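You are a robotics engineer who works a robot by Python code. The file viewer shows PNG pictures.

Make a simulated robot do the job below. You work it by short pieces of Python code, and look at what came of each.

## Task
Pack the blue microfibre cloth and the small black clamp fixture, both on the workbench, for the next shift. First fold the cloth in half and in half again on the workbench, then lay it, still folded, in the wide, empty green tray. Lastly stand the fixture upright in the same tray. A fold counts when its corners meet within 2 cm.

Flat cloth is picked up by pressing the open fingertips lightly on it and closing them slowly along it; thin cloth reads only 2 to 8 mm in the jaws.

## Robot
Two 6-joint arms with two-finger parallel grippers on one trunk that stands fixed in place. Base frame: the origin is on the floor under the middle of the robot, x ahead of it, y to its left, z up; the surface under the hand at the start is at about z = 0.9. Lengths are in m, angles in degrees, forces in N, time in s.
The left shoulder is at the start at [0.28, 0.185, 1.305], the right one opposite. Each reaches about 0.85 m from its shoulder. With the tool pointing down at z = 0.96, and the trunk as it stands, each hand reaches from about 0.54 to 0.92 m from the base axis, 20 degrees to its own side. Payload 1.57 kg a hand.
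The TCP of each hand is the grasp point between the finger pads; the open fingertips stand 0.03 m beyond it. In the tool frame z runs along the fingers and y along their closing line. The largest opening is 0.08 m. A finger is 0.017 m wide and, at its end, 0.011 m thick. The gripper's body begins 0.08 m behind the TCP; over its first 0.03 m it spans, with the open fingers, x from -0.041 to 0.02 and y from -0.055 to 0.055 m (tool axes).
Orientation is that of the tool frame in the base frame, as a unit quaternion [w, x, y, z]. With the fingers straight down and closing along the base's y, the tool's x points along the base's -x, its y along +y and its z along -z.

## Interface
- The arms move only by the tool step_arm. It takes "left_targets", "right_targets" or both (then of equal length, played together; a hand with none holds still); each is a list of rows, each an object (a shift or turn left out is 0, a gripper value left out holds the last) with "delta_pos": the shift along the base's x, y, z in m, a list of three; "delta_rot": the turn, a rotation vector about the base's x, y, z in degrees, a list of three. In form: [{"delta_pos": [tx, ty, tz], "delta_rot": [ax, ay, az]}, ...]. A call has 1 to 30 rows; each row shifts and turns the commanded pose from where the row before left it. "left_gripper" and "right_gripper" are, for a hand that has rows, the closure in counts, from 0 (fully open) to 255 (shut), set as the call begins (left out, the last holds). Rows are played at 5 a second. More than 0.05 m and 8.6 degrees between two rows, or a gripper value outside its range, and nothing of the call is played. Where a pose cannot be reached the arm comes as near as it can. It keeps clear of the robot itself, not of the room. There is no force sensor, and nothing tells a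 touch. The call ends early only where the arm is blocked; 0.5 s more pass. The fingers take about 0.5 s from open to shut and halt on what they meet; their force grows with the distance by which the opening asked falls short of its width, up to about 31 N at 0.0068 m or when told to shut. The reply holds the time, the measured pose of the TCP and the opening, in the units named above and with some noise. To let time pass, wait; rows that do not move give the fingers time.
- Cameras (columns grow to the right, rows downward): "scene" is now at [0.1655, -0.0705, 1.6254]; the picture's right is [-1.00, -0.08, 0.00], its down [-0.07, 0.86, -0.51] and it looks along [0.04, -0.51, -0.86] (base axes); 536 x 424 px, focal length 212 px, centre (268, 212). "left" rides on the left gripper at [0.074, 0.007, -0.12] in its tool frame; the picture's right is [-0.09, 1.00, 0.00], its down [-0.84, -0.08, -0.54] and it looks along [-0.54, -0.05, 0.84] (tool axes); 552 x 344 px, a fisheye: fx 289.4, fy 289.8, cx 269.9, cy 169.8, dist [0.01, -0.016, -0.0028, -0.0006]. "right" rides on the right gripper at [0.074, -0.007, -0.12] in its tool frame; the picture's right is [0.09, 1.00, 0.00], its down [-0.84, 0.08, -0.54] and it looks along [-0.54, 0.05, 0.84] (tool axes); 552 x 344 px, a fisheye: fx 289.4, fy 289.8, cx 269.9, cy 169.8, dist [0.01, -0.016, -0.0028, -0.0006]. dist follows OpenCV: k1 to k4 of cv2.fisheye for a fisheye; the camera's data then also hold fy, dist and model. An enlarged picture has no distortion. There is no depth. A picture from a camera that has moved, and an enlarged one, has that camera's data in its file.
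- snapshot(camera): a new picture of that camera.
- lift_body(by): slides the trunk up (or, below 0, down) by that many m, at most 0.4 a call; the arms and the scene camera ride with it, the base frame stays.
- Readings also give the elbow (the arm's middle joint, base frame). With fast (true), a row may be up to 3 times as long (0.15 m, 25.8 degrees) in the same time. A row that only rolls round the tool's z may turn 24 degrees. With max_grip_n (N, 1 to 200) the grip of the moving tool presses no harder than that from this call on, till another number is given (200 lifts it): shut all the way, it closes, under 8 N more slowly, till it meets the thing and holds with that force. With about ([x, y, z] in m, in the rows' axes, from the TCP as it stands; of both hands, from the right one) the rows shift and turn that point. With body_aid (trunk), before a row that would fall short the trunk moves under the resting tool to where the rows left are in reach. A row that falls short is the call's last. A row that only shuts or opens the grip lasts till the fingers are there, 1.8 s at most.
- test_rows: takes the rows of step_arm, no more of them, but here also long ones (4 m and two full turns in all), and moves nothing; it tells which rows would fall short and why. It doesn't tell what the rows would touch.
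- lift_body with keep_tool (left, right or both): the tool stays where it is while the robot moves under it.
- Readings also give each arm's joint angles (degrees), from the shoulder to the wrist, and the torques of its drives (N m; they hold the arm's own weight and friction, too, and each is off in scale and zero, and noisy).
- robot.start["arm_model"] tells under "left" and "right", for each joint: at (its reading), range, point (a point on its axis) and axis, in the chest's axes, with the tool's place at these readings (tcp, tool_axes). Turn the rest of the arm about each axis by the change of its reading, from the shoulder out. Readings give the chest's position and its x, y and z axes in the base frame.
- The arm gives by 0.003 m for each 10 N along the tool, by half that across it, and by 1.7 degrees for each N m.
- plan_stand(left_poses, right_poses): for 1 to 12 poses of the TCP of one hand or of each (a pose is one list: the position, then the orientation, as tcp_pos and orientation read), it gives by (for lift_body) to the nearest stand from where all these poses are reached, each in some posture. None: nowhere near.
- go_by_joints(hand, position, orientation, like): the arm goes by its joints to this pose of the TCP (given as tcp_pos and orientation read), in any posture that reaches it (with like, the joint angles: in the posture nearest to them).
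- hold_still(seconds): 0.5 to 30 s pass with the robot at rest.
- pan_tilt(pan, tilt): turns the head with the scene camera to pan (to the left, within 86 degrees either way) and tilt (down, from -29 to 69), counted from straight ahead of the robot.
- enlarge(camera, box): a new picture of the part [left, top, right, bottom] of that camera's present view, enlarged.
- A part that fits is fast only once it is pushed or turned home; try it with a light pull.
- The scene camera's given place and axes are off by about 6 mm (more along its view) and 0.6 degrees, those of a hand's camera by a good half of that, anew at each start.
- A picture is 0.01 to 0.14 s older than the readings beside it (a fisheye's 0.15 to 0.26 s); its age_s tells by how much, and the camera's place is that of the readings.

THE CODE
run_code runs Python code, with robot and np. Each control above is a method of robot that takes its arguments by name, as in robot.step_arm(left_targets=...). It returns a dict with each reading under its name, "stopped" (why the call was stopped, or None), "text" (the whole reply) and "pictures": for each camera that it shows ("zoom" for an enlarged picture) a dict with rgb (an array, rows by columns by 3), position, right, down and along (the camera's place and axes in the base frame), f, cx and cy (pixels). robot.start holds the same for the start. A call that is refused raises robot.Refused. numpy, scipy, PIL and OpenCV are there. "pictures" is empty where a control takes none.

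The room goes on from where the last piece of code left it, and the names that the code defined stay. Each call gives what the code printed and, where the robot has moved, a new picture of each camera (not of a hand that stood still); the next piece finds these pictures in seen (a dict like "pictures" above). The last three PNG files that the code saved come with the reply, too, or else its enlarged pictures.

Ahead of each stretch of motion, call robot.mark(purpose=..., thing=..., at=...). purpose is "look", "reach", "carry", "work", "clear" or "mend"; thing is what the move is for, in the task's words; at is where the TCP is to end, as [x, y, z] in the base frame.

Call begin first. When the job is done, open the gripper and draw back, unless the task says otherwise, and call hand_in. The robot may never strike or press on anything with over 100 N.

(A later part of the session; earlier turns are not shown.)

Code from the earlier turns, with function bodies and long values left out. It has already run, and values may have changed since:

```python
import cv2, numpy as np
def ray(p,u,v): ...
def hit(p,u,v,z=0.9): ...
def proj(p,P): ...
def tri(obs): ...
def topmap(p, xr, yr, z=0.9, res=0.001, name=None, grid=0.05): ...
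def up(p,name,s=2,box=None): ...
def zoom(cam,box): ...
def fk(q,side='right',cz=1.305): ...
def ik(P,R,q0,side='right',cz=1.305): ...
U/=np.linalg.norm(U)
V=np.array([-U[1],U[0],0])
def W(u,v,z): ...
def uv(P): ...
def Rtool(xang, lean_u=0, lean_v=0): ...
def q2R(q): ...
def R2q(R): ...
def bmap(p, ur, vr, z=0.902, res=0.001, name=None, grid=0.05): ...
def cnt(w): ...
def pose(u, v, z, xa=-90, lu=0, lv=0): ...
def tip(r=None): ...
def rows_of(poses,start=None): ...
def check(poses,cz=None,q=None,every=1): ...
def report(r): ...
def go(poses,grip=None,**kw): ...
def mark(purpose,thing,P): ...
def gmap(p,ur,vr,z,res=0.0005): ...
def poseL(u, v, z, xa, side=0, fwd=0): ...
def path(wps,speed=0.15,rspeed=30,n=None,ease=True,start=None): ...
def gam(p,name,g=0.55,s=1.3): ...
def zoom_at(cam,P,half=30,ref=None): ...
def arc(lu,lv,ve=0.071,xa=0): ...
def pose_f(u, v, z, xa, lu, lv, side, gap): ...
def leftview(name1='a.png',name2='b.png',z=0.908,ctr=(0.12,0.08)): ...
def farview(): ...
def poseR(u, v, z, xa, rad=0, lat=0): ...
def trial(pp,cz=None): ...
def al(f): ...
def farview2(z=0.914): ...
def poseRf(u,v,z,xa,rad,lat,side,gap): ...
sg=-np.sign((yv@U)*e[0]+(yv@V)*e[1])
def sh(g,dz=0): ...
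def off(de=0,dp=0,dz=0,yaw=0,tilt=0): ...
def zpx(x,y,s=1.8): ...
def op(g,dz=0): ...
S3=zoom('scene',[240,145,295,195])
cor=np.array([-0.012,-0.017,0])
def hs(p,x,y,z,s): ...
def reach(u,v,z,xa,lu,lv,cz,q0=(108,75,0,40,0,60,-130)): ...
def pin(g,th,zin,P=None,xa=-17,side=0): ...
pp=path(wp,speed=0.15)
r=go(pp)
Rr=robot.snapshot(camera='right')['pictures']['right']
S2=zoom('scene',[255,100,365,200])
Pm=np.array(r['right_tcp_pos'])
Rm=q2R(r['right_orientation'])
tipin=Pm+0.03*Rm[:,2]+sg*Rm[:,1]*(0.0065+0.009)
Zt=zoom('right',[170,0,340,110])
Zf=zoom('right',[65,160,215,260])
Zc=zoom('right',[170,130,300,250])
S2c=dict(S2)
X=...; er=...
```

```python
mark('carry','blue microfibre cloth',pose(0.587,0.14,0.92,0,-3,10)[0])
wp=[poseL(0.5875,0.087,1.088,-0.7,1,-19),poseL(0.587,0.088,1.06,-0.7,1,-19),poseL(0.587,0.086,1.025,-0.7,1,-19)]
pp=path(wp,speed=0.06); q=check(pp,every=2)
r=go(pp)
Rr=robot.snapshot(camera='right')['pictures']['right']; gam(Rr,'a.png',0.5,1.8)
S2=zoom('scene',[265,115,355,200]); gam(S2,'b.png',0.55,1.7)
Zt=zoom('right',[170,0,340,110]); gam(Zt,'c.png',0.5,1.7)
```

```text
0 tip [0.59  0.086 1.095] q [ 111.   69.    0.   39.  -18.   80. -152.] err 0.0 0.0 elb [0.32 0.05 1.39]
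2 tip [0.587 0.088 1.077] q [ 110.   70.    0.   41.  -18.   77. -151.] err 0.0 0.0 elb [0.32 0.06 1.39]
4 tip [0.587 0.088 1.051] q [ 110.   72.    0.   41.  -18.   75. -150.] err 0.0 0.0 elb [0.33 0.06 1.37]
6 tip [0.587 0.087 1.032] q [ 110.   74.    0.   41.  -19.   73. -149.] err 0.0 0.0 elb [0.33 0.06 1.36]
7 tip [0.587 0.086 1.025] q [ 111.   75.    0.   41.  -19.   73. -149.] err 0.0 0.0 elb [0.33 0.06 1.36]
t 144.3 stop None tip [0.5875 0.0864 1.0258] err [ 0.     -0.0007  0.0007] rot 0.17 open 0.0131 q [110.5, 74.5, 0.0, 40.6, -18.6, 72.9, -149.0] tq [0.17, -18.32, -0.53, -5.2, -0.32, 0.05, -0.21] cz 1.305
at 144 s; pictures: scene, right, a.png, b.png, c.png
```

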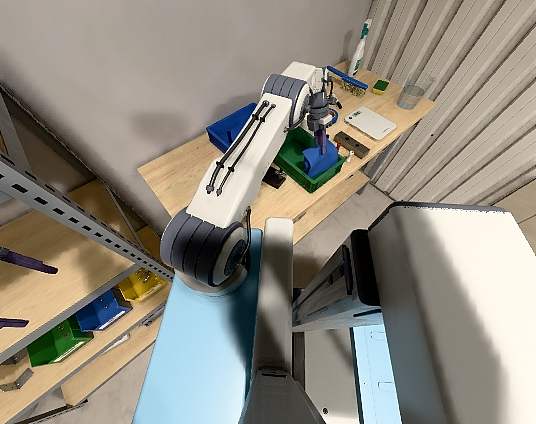

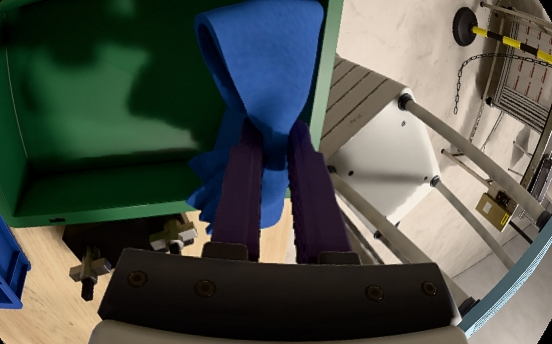

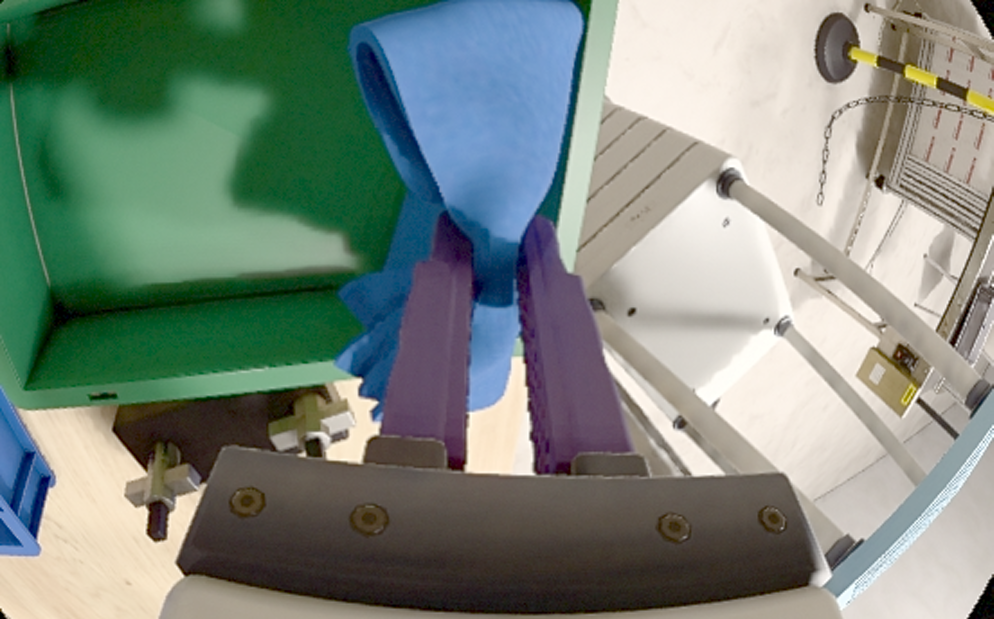

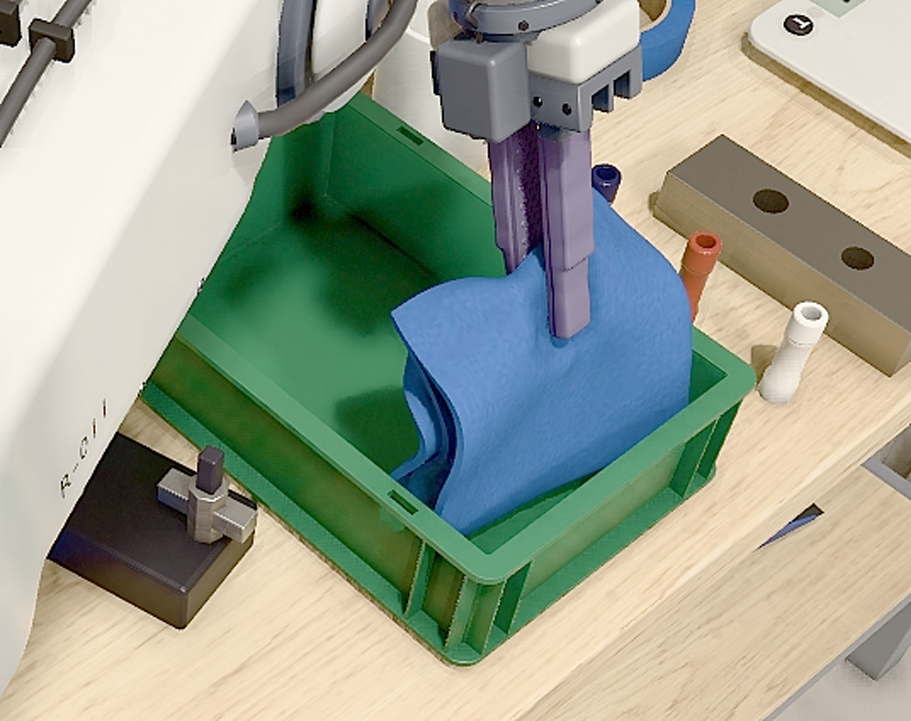

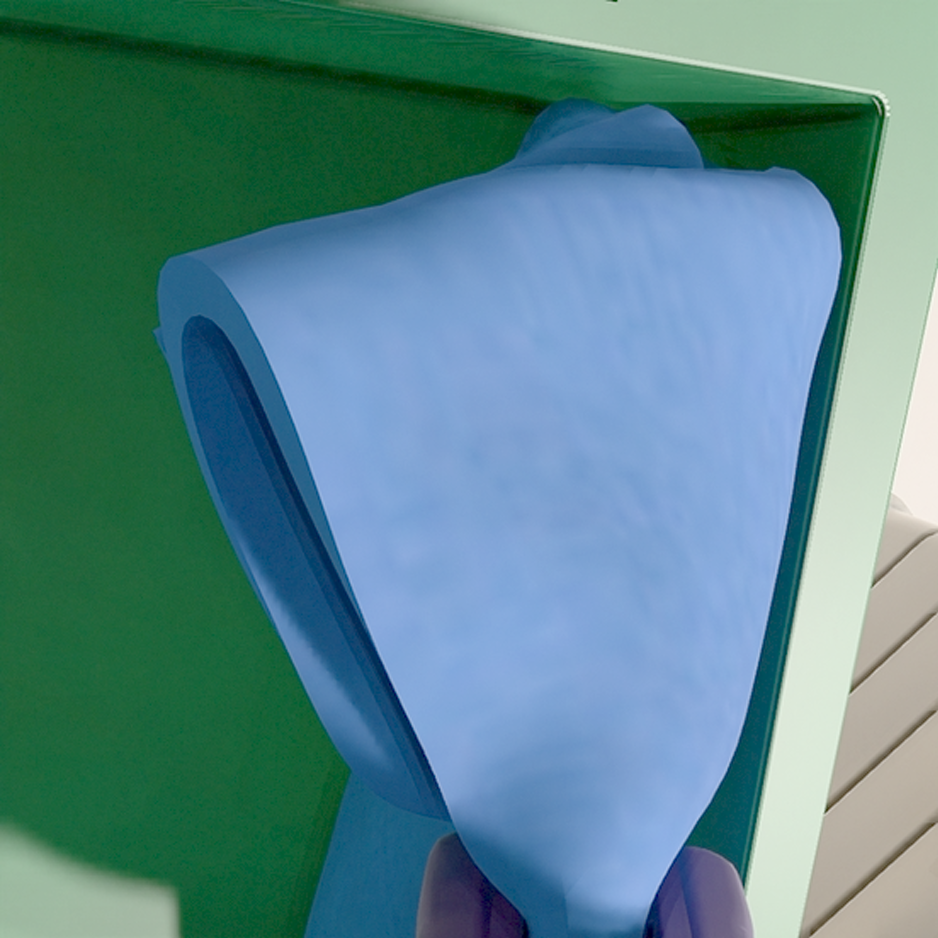

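```python
print('tray corner',uv(hit(Zt,880/1.7,100/1.7,0.969)),uv(hit(Zt,748/1.7,930/1.7,0.969)))
wp=[poseL(0.587,0.085,1.004,-0.7,1,-19),poseL(0.587,0.098,0.982,-0.7,2,-17),poseL(0.587,0.122,0.960,-0.7,3,-14)]
pp=path(wp,speed=0.05); q=check(pp,every=2)
r=go(pp)
Rr=robot.snapshot(camera='right')['pictures']['right']; gam(Rr,'a.png',0.5,1.8)
S2=zoom('scene',[265,115,355,200]); gam(S2,'b.png',0.55,1.7)
Zc=zoom('right',[150,120,300,260]); gam(Zc,'c.png',0.45,1.5)
```

```text
tray corner [0.6784 0.0287 0.969 ] [0.5548 0.0276 0.969 ]
0 tip [0.587 0.085 1.02 ] q [ 111.   75.    0.   41.  -19.   72. -149.] err 0.0 0.0 elb [0.33 0.06 1.36]
2 tip [0.587 0.085 1.005] q [ 111.   77.    0.   40.  -19.   71. -149.] err 0.0 0.0 elb [0.33 0.06 1.35]
4 tip [0.587 0.093 0.988] q [ 110.   78.    0.   40.  -18.   69. -148.] err 0.0 0.0 elb [0.33 0.06 1.34]
6 tip [0.587 0.107 0.972] q [ 110.   80.    0.   39.  -17.   67. -148.] err 0.0 0.0 elb [0.33 0.06 1.33]
8 tip [0.587 0.118 0.963] q [ 109.   81.    0.   38.  -16.   66. -148.] err 0.0 0.0 elb [0.33 0.07 1.32]
9 tip [0.587 0.122 0.96 ] q [ 109.   82.    0.   37.  -15.   65. -148.] err 0.0 0.0 elb [0.33 0.07 1.32]
t 146.8 stop None tip [0.5876 0.1225 0.9611] err [ 0.0001 -0.0009  0.001 ] rot 0.31 open 0.0131 q [108.9, 81.5, 0.0, 37.5, -15.5, 65.4, -147.5] tq [-0.02, -18.25, -0.7, -5.22, -0.04, 0.05, -0.18] cz 1.305
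at 147 s; pictures: scene, right, a.png, b.png, c.png
```

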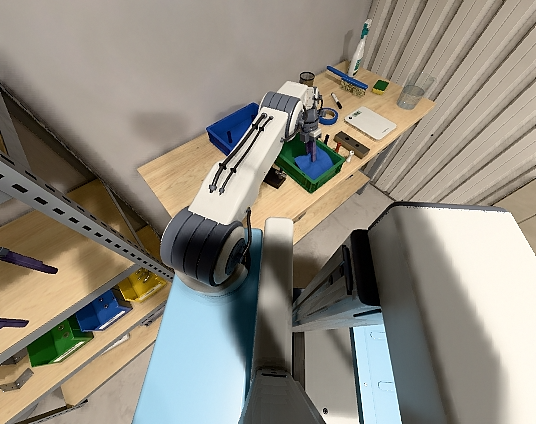

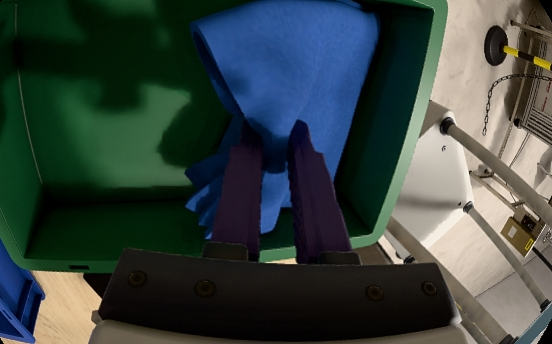

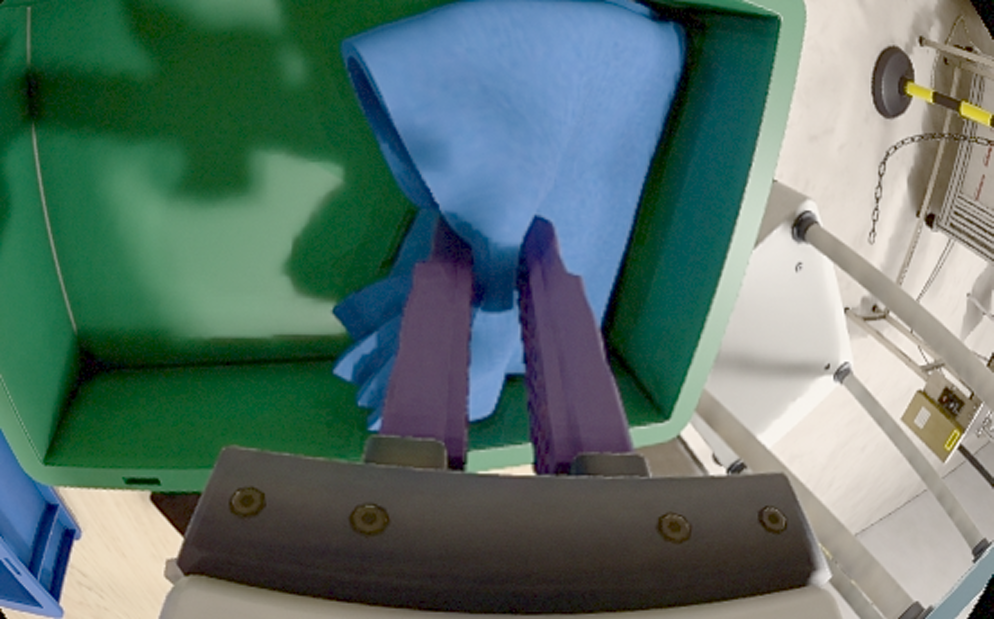

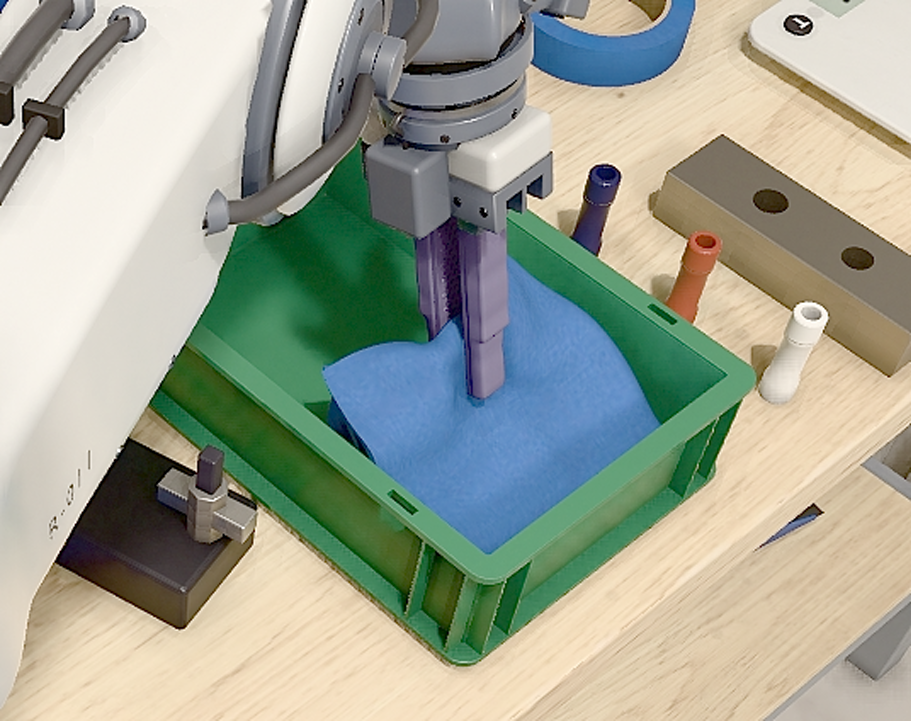

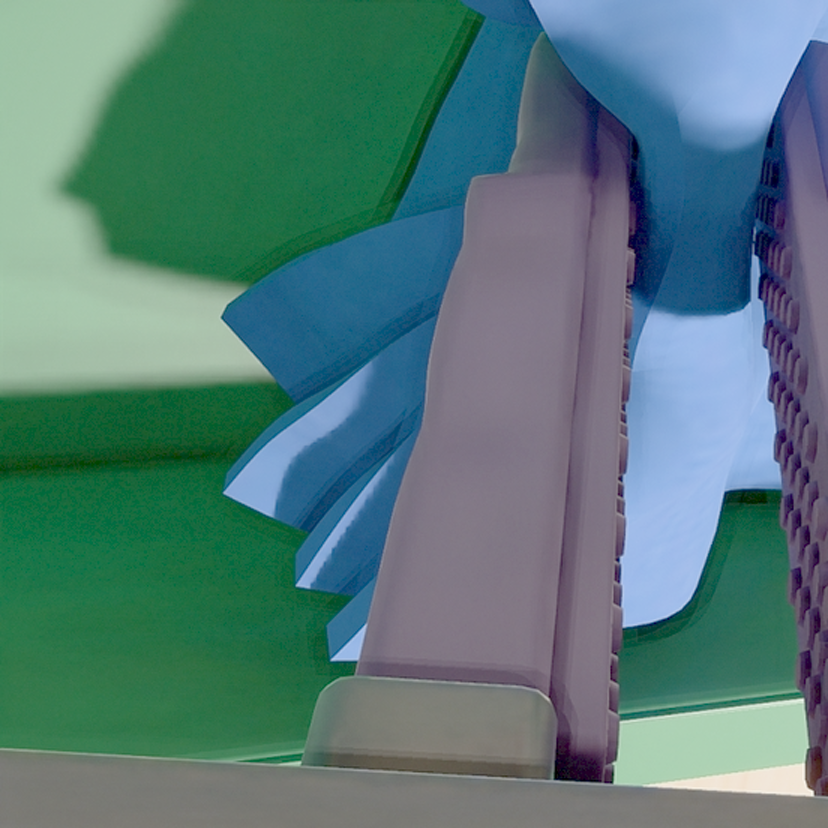

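```python
bmap(Rr,(0.48,0.70),(0.0,0.22),z=0.915,res=0.00025,name='a.png',grid=0.02)
Pm=np.array(r['right_tcp_pos']); Rm=q2R(r['right_orientation']); tipo=Pm+0.03*Rm[:,2]-sg*Rm[:,1]*0.006
for n,pt in (('B',(222,317)),('C',(223,493)),('D',(296,587)),('A',(331,660))):
    print(n,[(uv(hit(Zc,pt[0]/1.5,pt[1]/1.5,z)).round(3).tolist(),round(float(np.linalg.norm(hit(Zc,pt[0]/1.5,pt[1]/1.5,z)-tipo)),3)) for z in (0.925,0.94,0.955,0.97)])
S2c=dict(S2); S2c['position']=np.array(S2['position'])+(cor[0]-0.004)*U+cor[1]*V
X,er=tri([(Zc,331/1.5,660/1.5),(S2c,324/1.7,368/1.7)]); print('A',uv(X),er)
```

```text
B [([0.544, 0.173, 0.925], 0.072), ([0.552, 0.172, 0.94], 0.06), ([0.561, 0.171, 0.955], 0.051), ([0.57, 0.171, 0.97], 0.047)]
C [([0.513, 0.175, 0.925], 0.095), ([0.524, 0.174, 0.94], 0.08), ([0.536, 0.173, 0.955], 0.069), ([0.547, 0.172, 0.97], 0.061)]
D [([0.493, 0.165, 0.925], 0.107), ([0.506, 0.165, 0.94], 0.091), ([0.519, 0.165, 0.955], 0.078), ([0.532, 0.165, 0.97], 0.067)]
A [([0.477, 0.16, 0.925], 0.12), ([0.491, 0.16, 0.94], 0.104), ([0.505, 0.161, 0.955], 0.088), ([0.52, 0.161, 0.97], 0.076)]
A [0.5256 0.1611 0.9759] [0.00020930479730466858, 0.00020930479730465852]
at 147 s; pictures: a.png
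```

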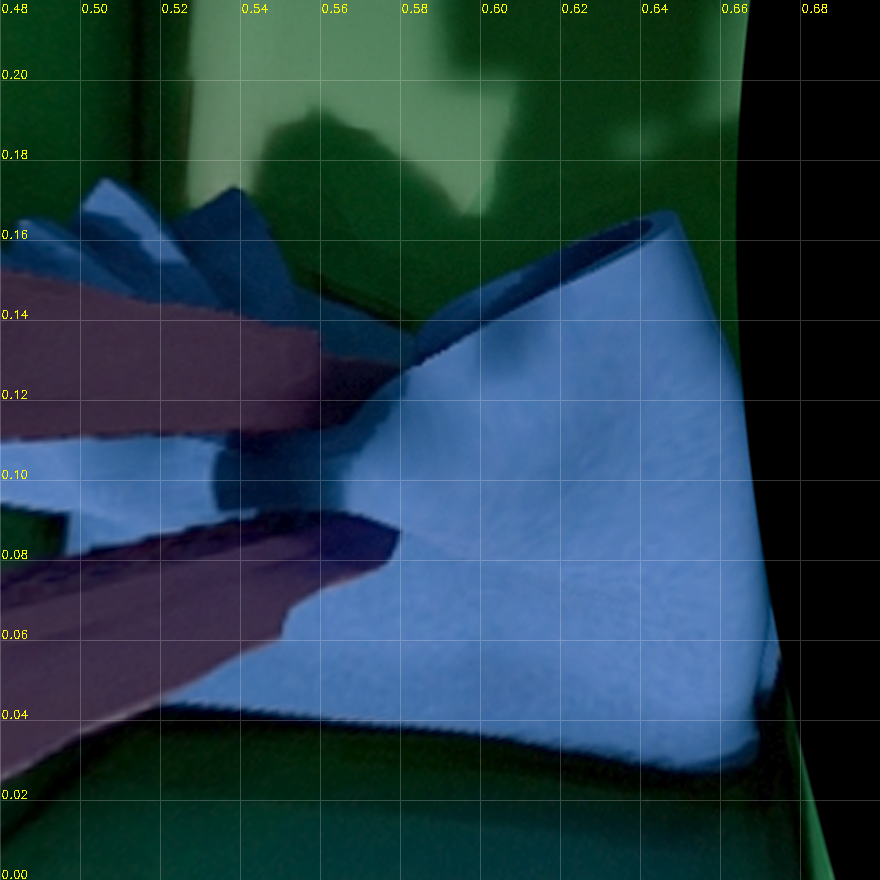

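```python
wp=[poseL(0.587,0.140,0.948,-0.7,3.5,-11),poseL(0.587,0.147,0.939,-0.7,4.5,-9),poseL(0.589,0.141,0.924,-0.7,5,-8)]
pp=path(wp,speed=0.04); q=check(pp,every=2)
r=go(pp)
Rr=robot.snapshot(camera='right')['pictures']['right']; gam(Rr,'a.png',0.5,1.8)
bmap(Rr,(0.48,0.70),(0.0,0.22),z=0.915,res=0.00025,name='b.png',grid=0.02)
Zc=zoom('right',[150,120,300,260]); gam(Zc,'c.png',0.45,1.5)
```

```text
0 tip [0.587 0.126 0.958] q [ 109.   82.    0.   36.  -15.   66. -148.] err 0.0 0.0 elb [0.33 0.07 1.31]
2 tip [0.587 0.136 0.951] q [ 108.   83.    0.   35.  -13.   64. -148.] err 0.0 0.0 elb [0.33 0.07 1.31]
4 tip [0.587 0.147 0.939] q [ 108.   83.    0.   39.  -12.   59. -148.] err 0.0 0.0 elb [0.33 0.07 1.31]
6 tip [0.588 0.144 0.928] q [ 109.   83.    0.   40.  -11.   56. -148.] err 0.0 0.0 elb [0.33 0.07 1.31]
7 tip [0.589 0.141 0.924] q [ 109.   84.    0.   40.  -11.   56. -149.] err 0.0 0.0 elb [0.33 0.07 1.31]
t 148.9 stop None tip [0.589  0.1418 0.9269] err [ 0.0006 -0.0005  0.0029] rot 0.09 open 0.0129 q [109.2, 83.0, 0.0, 40.4, -11.3, 56.0, -148.5] tq [1.37, -15.92, -0.53, -4.16, -0.18, -0.3, -0.09] cz 1.3051
at 149 s; pictures: scene, right, a.png, b.png, c.png
```

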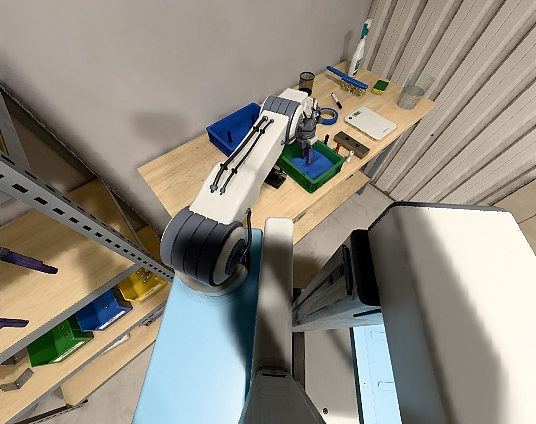

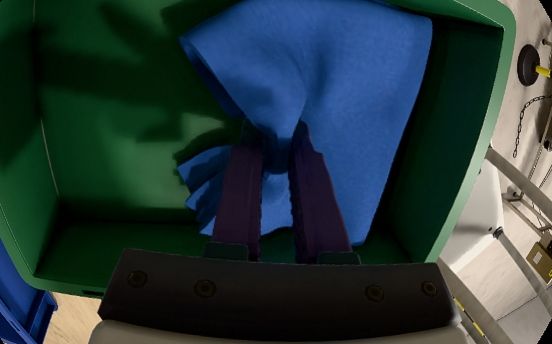

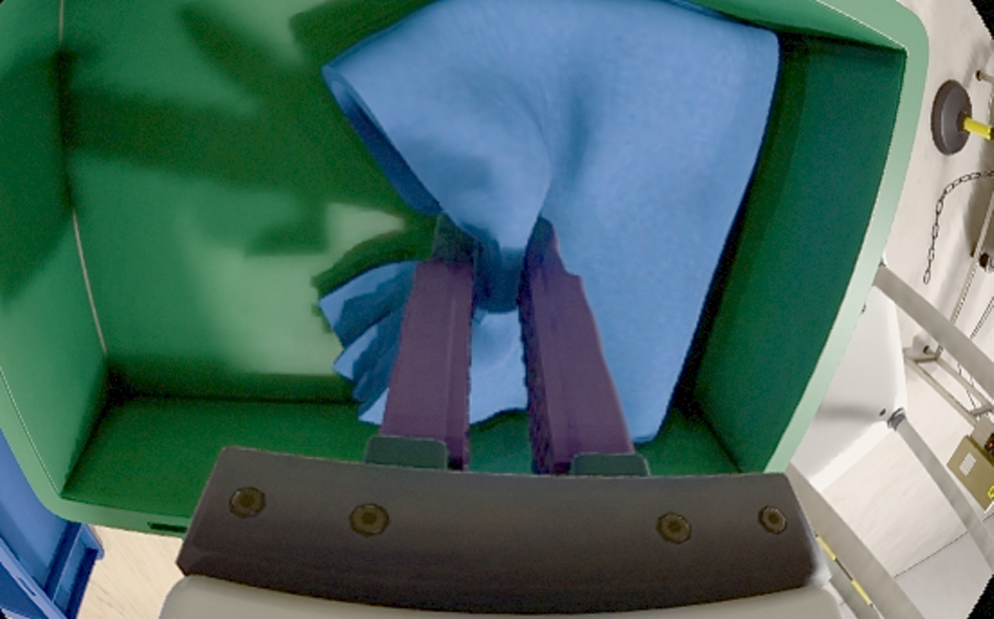

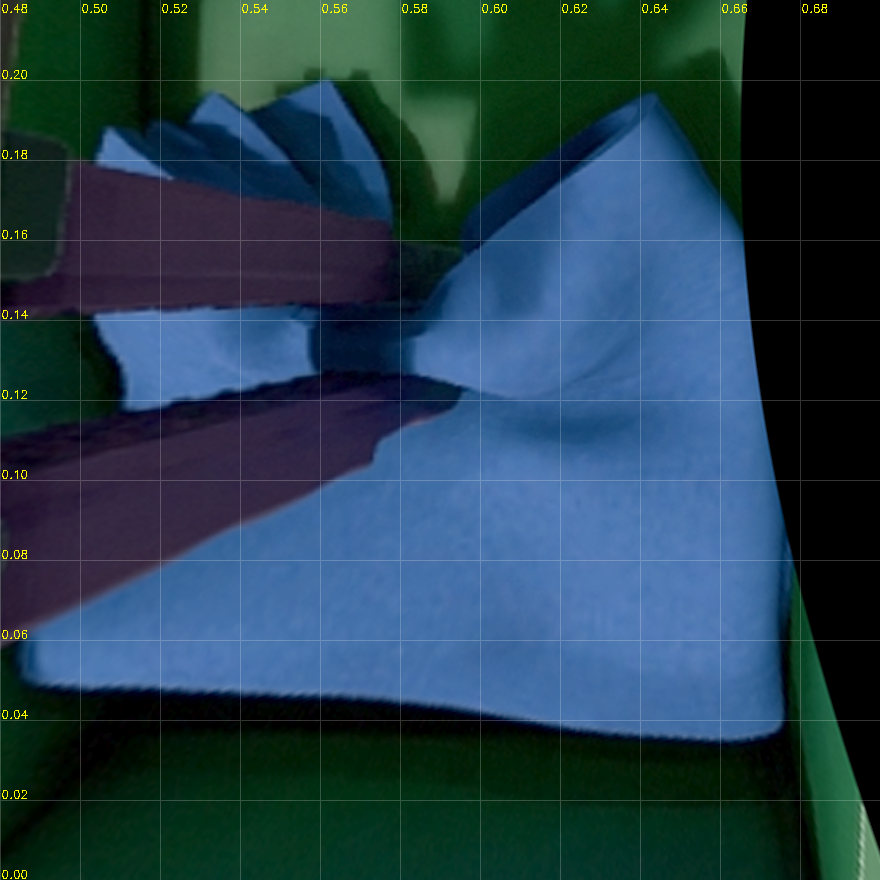

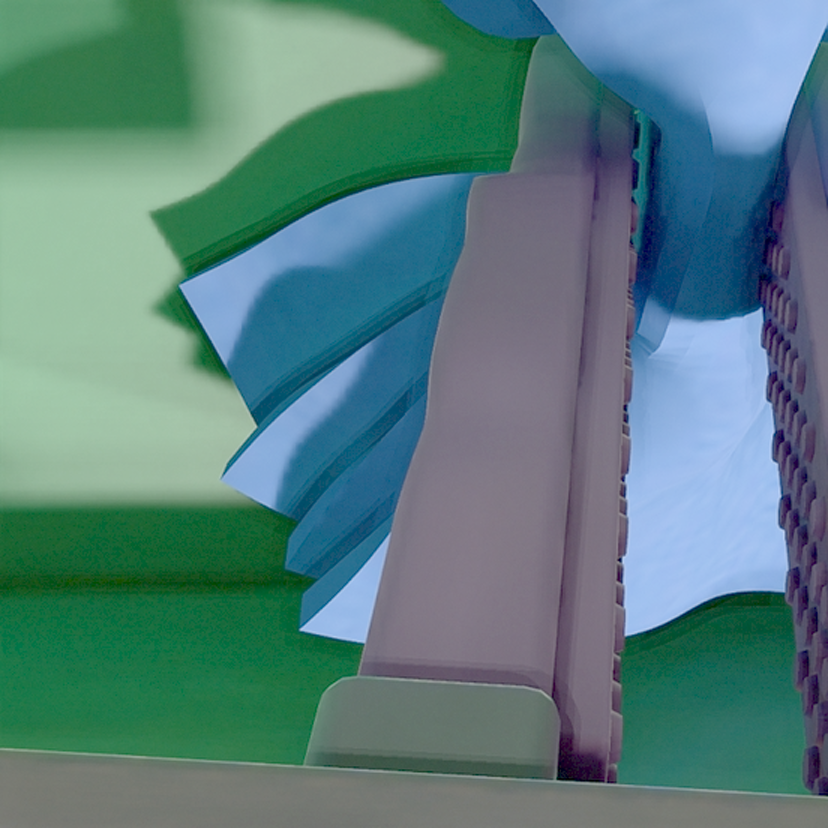

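```python
Pt=np.array([0.590,0.130])
mark('clear','blue microfibre cloth',pin(0.066,8,0.934,Pt,-0.7,6)[0])
r=go([pin(0.024,8,0.928,Pt,-0.7,5.3),pin(0.034,8,0.929,Pt,-0.7,5.5)],grip=cnt(0.034))
r=go([pin(0.052,8,0.931,Pt,-0.7,5.8),pin(0.068,8,0.933,Pt,-0.7,6),pin(0.068,8,0.933,Pt,-0.7,6)],grip=cnt(0.068))
Rr=robot.snapshot(camera='right')['pictures']['right']; gam(Rr,'a.png',0.5,1.8)
bmap(Rr,(0.48,0.70),(0.0,0.24),z=0.918,res=0.00027,name='b.png',grid=0.02)
Zc=zoom('right',[190,130,320,260]); gam(Zc,'c.png',0.45,1.5)
```

```text
t 149.7 stop None tip [0.5902 0.1466 0.9278] err [-0.0001  0.0001  0.0012] rot 0.19 open 0.0339 q [108.7, 83.0, 0.0, 40.5, -11.9, 55.6, -147.5] tq [-0.53, -18.6, -0.55, -4.22, -0.03, -0.23, -0.02] cz 1.305
t 150.7 stop None tip [0.589  0.1635 0.9302] err [0.0008 0.0012 0.002 ] rot 0.26 open 0.0679 q [107.1, 84.9, 0.0, 35.8, -11.5, 58.2, -146.7] tq [-0.01, -18.77, -0.58, -4.48, 0.01, -0.19, 0.0] cz 1.305
at 151 s; pictures: scene, right, a.png, b.png, c.png
```

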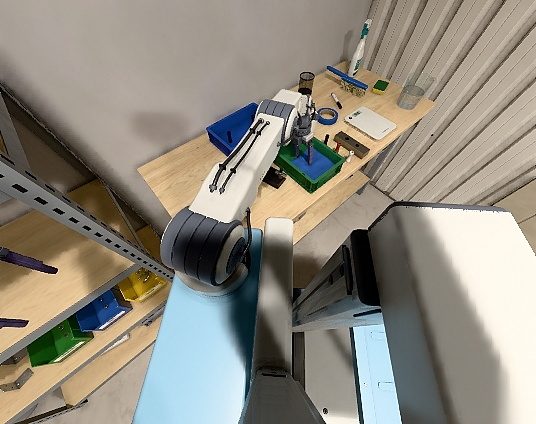

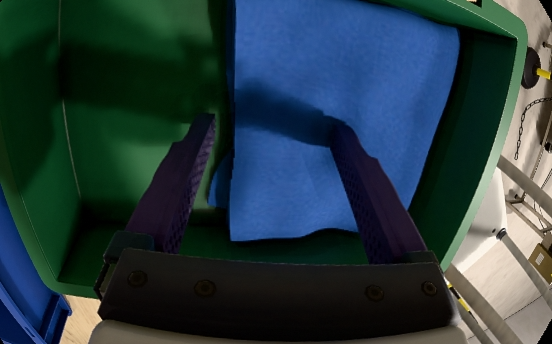

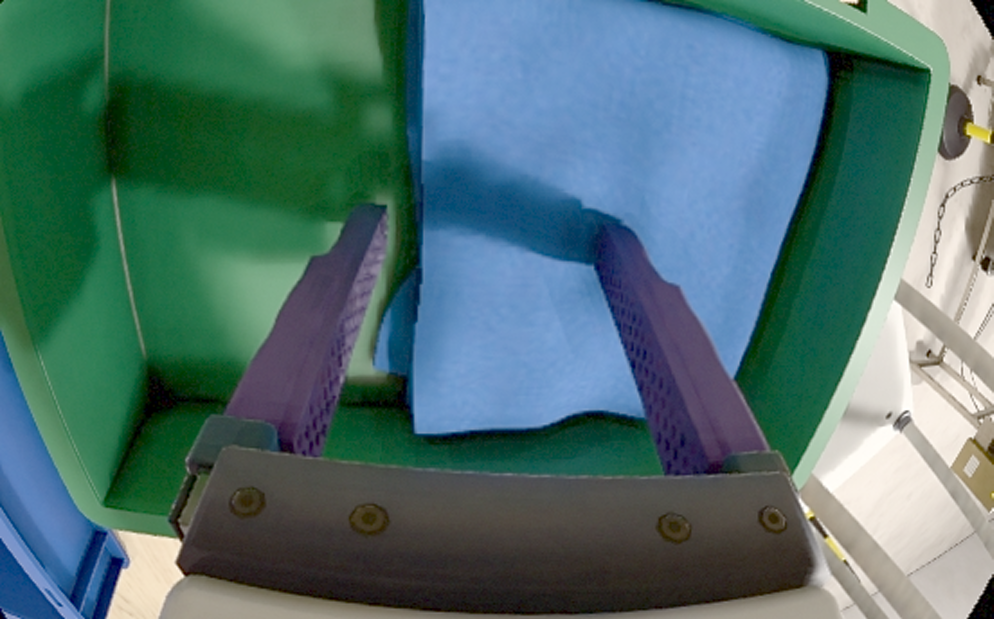

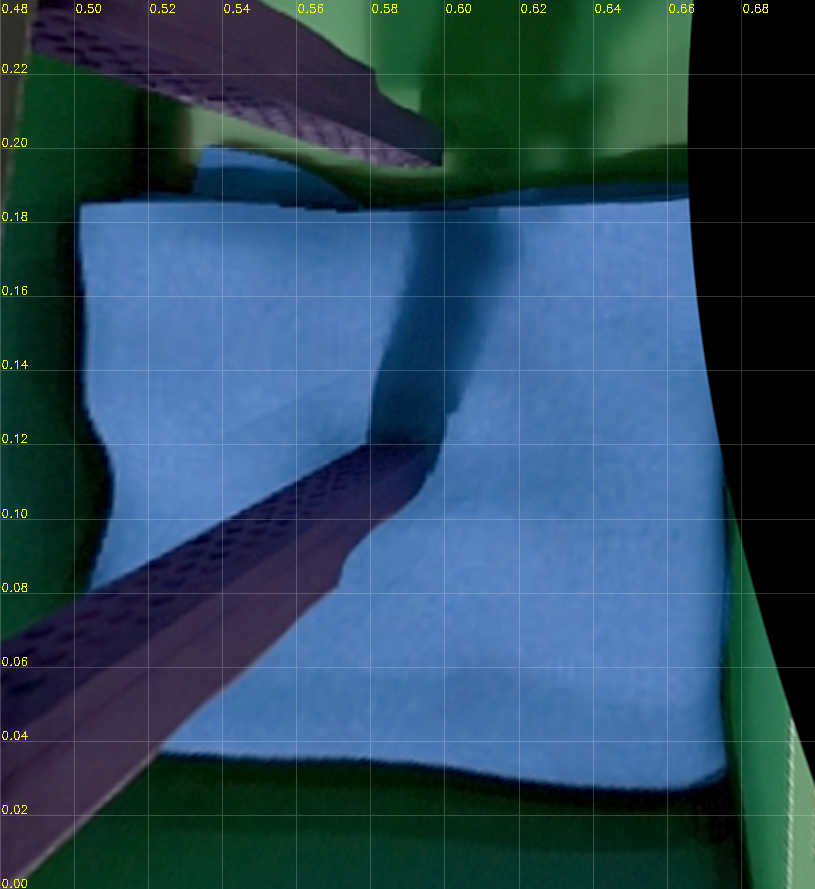

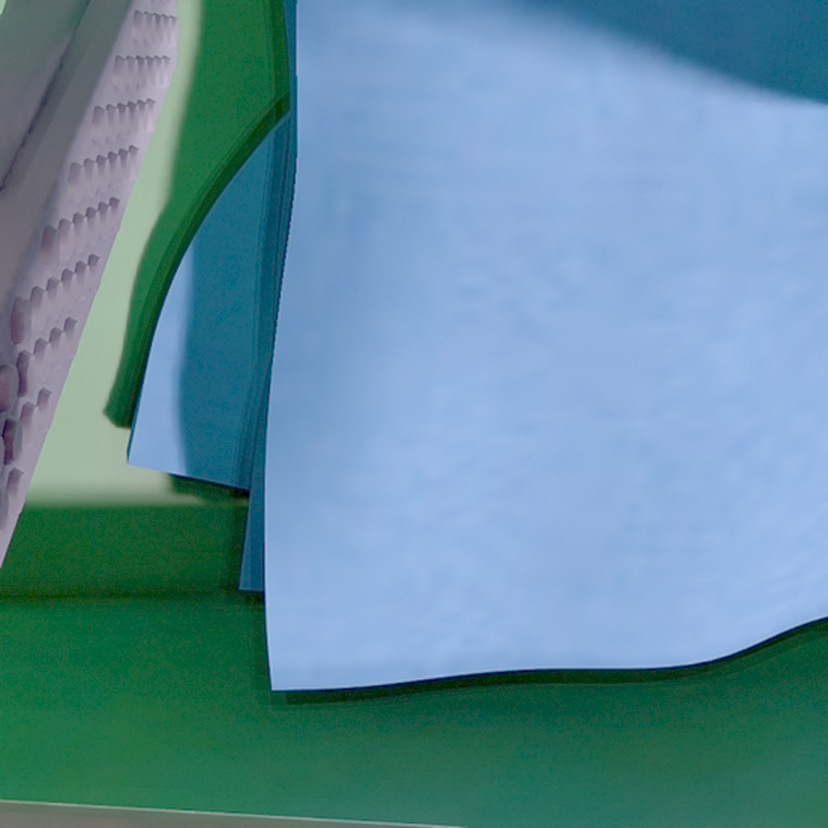

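```python
Zc0=Zc
for n,pt,z in (('B',(128,463),0.910),('C',(240,590),0.918),('A',(272,690),0.929)): print(n,uv(hit(Zc0,pt[0]/1.5,pt[1]/1.5,z)))
mark('mend','blue microfibre cloth',poseL(0.538,0.203,0.905,-0.7,0,0)[0])
r=go(path([poseL(0.582,0.170,0.962,-0.7,5,-7)],speed=0.08))
pp=path([poseL(0.555,0.200,0.962,-0.7,2,-3),poseL(0.540,0.208,0.945,-0.7,0,0)],speed=0.07); check(pp,every=3)
r=go(pp,grip=255)
Rr=robot.snapshot(camera='right')['pictures']['right']; gam(Rr,'a.png',0.5,1.8)
Zc=zoom('right',[240,60,380,200]); gam(Zc,'b.png',0.45,1.7)
Zd=zoom('right',[250,0,390,140]); gam(Zd,'c.png',0.45,1.7); print(uv(np.array(Zc['position'])))
```

```text
B [0.5294 0.2009 0.91  ]
C [0.5166 0.1879 0.918 ]
A [0.5109 0.1844 0.929 ]
t 152.0 stop None tip [0.5813 0.1702 0.9628] err [0.0007 0.0004 0.0007] rot 0.32 open 0.0679 q [106.7, 78.3, 0.0, 43.0, -10.3, 57.7, -146.8] tq [0.11, -18.75, -0.52, -4.74, -0.08, -0.14, -0.02] cz 1.305
0 tip [0.577 0.177 0.962] q [ 106.   79.    0.   42.   -9.   58. -147.] err 0.0 0.0 elb [0.32 0.08 1.33]
3 tip [0.551 0.202 0.961] q [ 105.   76.    0.   48.   -3.   56. -149.] err 0.0 0.0 elb [0.32 0.09 1.35]
5 tip [0.54  0.208 0.945] q [ 105.   77.    0.   50.   -0.   53. -151.] err 0.0 0.0 elb [0.32 0.09 1.35]
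t 153.9 stop None tip [0.5386 0.2083 0.947 ] err [0.0012 0.0008 0.002 ] rot 0.16 open 0.0001 q [105.2, 76.4, 0.0, 50.5, -0.1, 53.1, -150.6] tq [-0.24, -18.72, -0.43, -4.35, -0.04, -0.14, -0.02] cz 1.305
[0.6147 0.2148 1.0963]
at 154 s; pictures: scene, right, a.png, b.png, c.png
```

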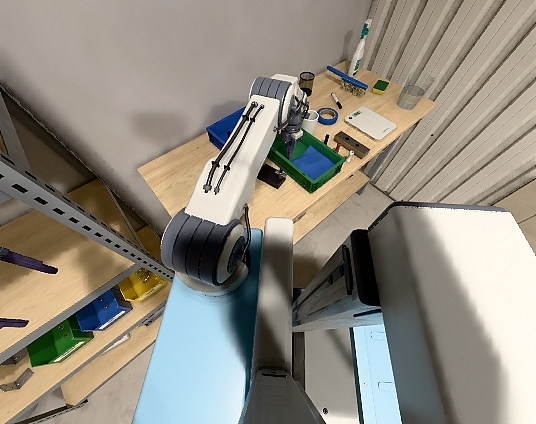

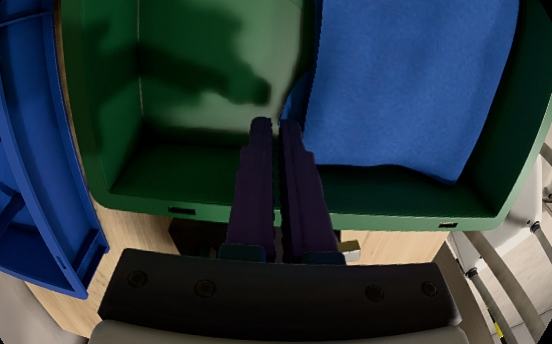

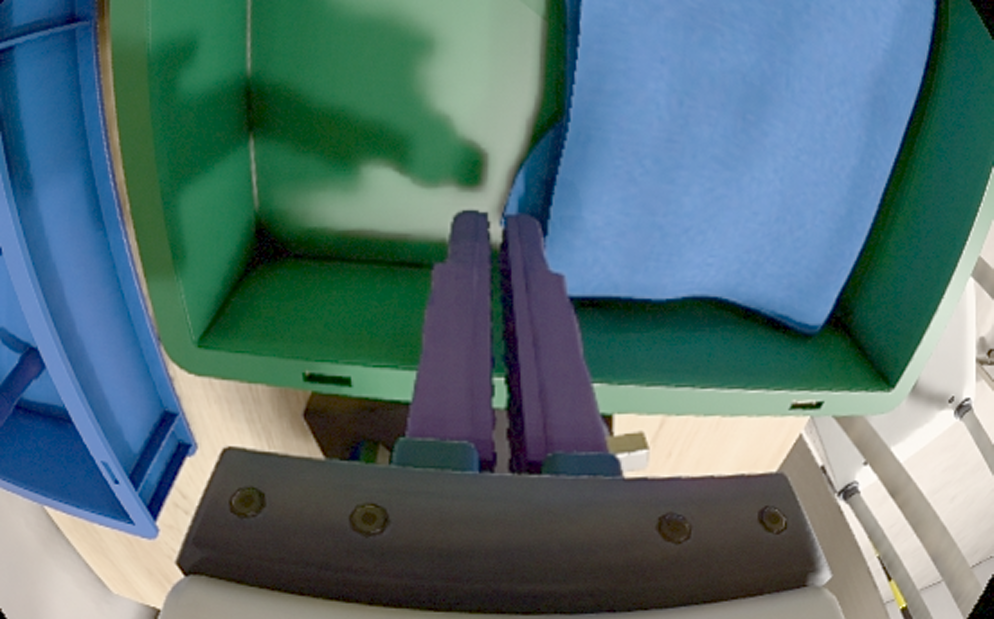

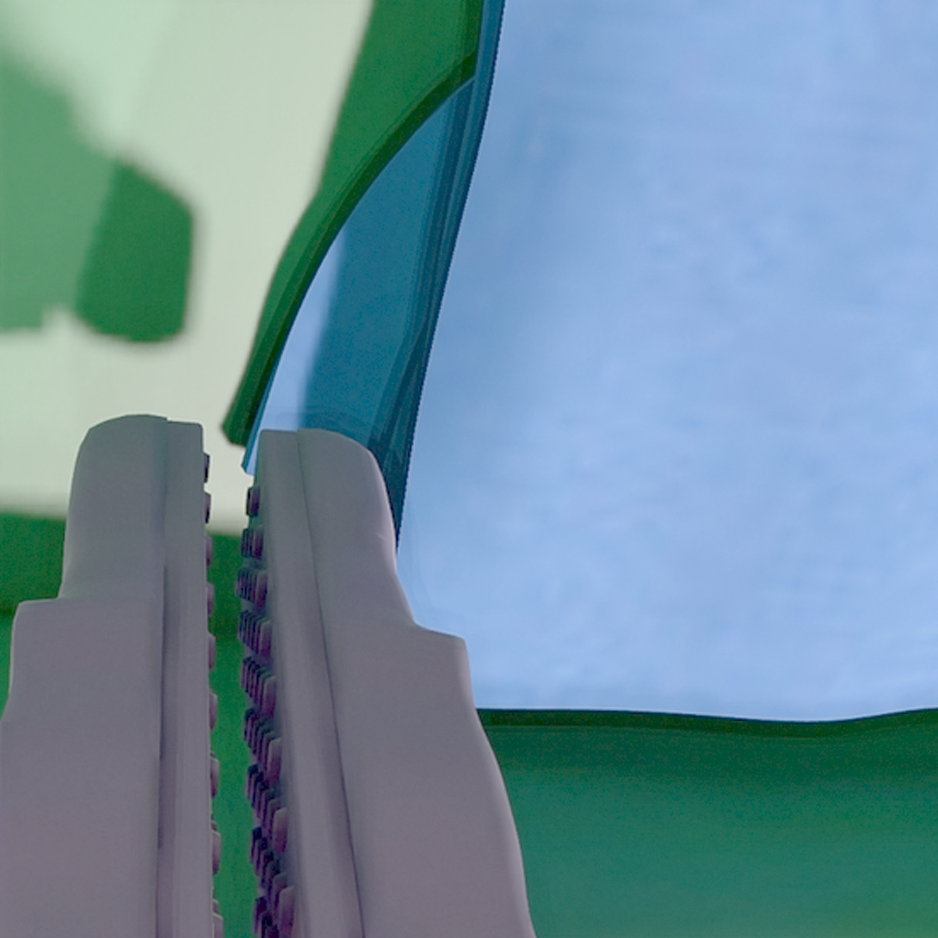

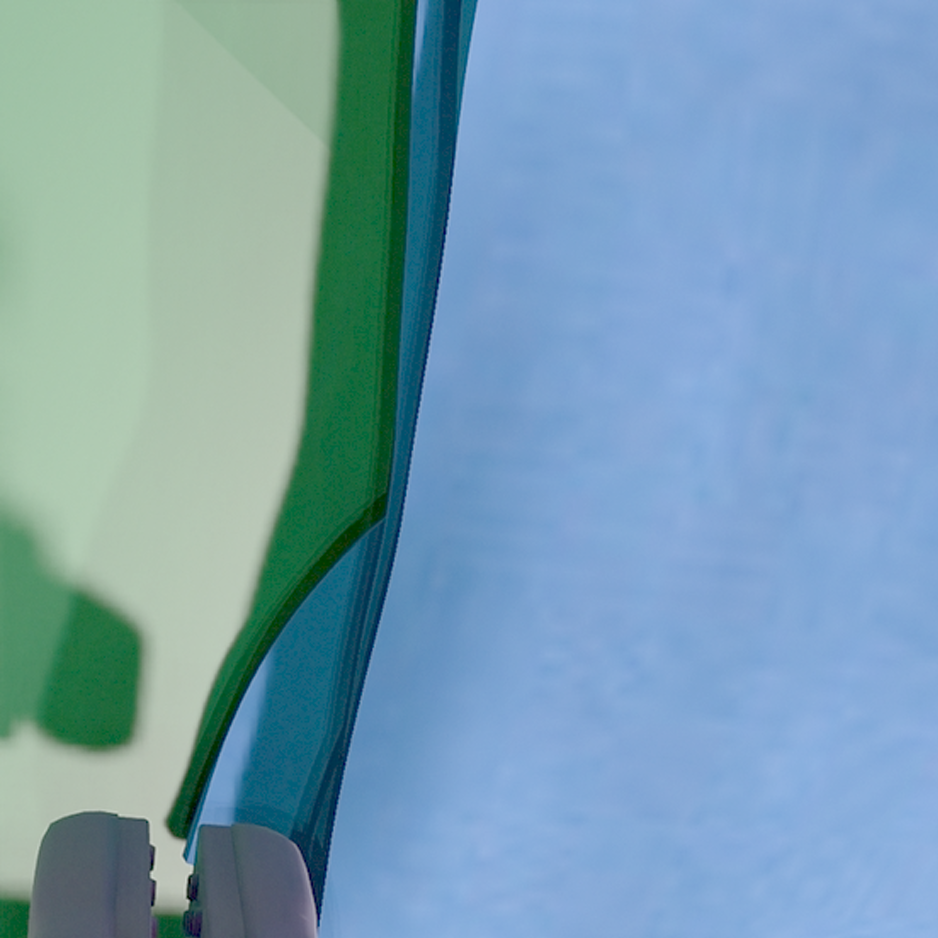

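```python
X,er=tri([(Zc0,128/1.5,463/1.5),(Zc,246/1.7,473/1.7)]); print('B',uv(X),er)
X,er=tri([(Zc0,108/1.5,413/1.5),(Zc,224/1.7,430/1.7)]); print('floor (shadow corner)',uv(X),er)
bmap(Rr,(0.49,0.63),(0.14,0.24),z=0.909,res=0.00015,name='a.png',grid=0.01)
S2=zoom('scene',[275,135,340,190]); gam(S2,'b.png',0.55,1.7)
Pm=np.array(r['right_tcp_pos']); Rm=q2R(r['right_orientation'])
print('finger',[uv(hit(Zc,x/1.7,y/1.7,0.947)).round(4) for x,y in ((80,440),(165,416),(203,424),(260,430),(300,430),(378,455))])
```

```text
B [0.5342 0.2014 0.9161] [0.0010210600592567402, 0.0010210600592569377]
floor (shadow corner) [0.5358 0.2039 0.9082] [0.0009442628206311876, 0.0009442628206311746]
finger [array([0.5505, 0.2197, 0.947 ]), array([0.5534, 0.2122, 0.947 ]), array([0.5529, 0.2087, 0.947 ]), array([0.5528, 0.2036, 0.947 ]), array([0.5531, 0.2   , 0.947 ]), array([0.5513, 0.1926, 0.947 ])]
at 154 s; pictures: a.png, b.png
```

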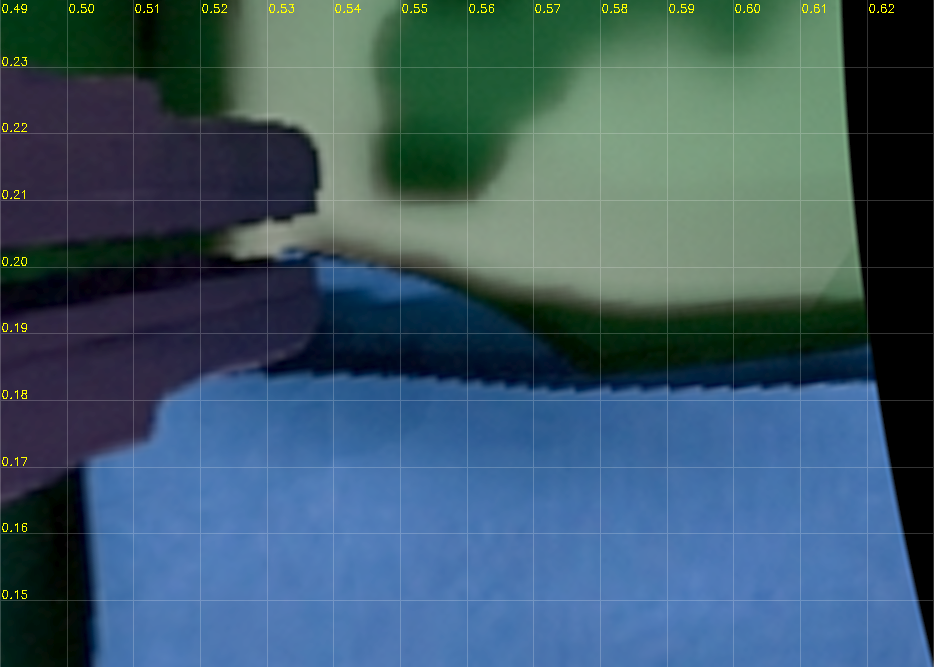

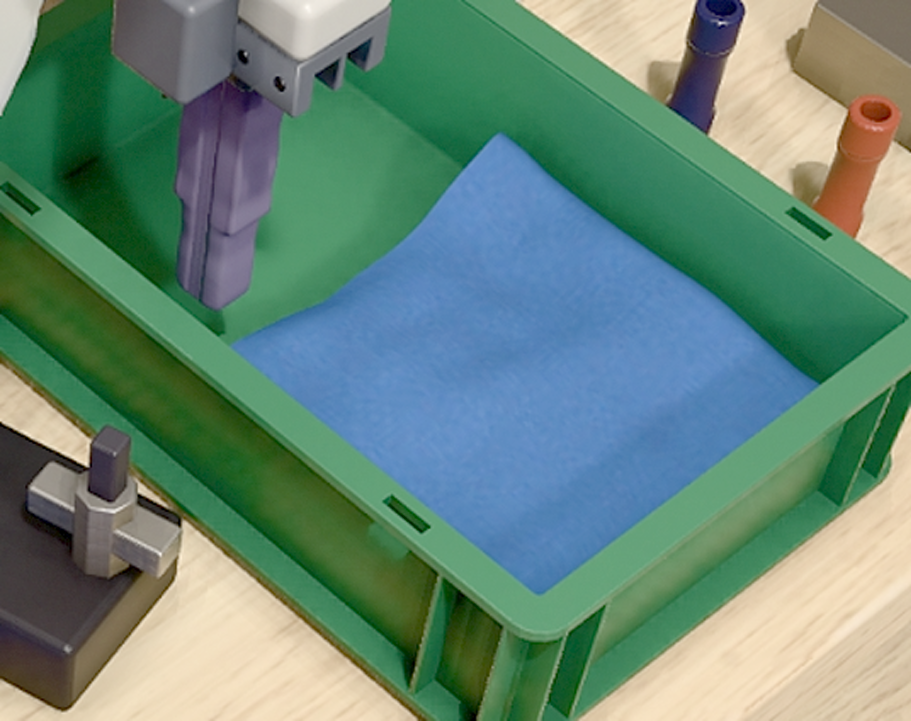

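```python
pp=path([poseL(0.539,0.2065,0.92,-0.7,0,-4),poseL(0.539,0.2048,0.9045,-0.7,0,-5)],speed=0.04)
r=go(pp)
Rr=robot.snapshot(camera='right')['pictures']['right']
Zc=zoom('right',[230,50,360,180]); gam(Zc,'b.png',0.45,1.7)
bmap(Rr,(0.49,0.63),(0.14,0.24),z=0.909,res=0.00015,name='a.png',grid=0.01)
```

```text
t 155.6 stop None tip [0.5385 0.2068 0.9109] err [ 0.0019 -0.0011  0.0064] rot 0.17 open 0.0001 q [103.5, 84.9, 0.0, 39.3, -5.1, 58.5, -146.1] tq [0.5, -13.17, -0.49, -3.28, -0.3, -0.4, -0.01] cz 1.3052
at 156 s; pictures: scene, right, b.png, a.png
```

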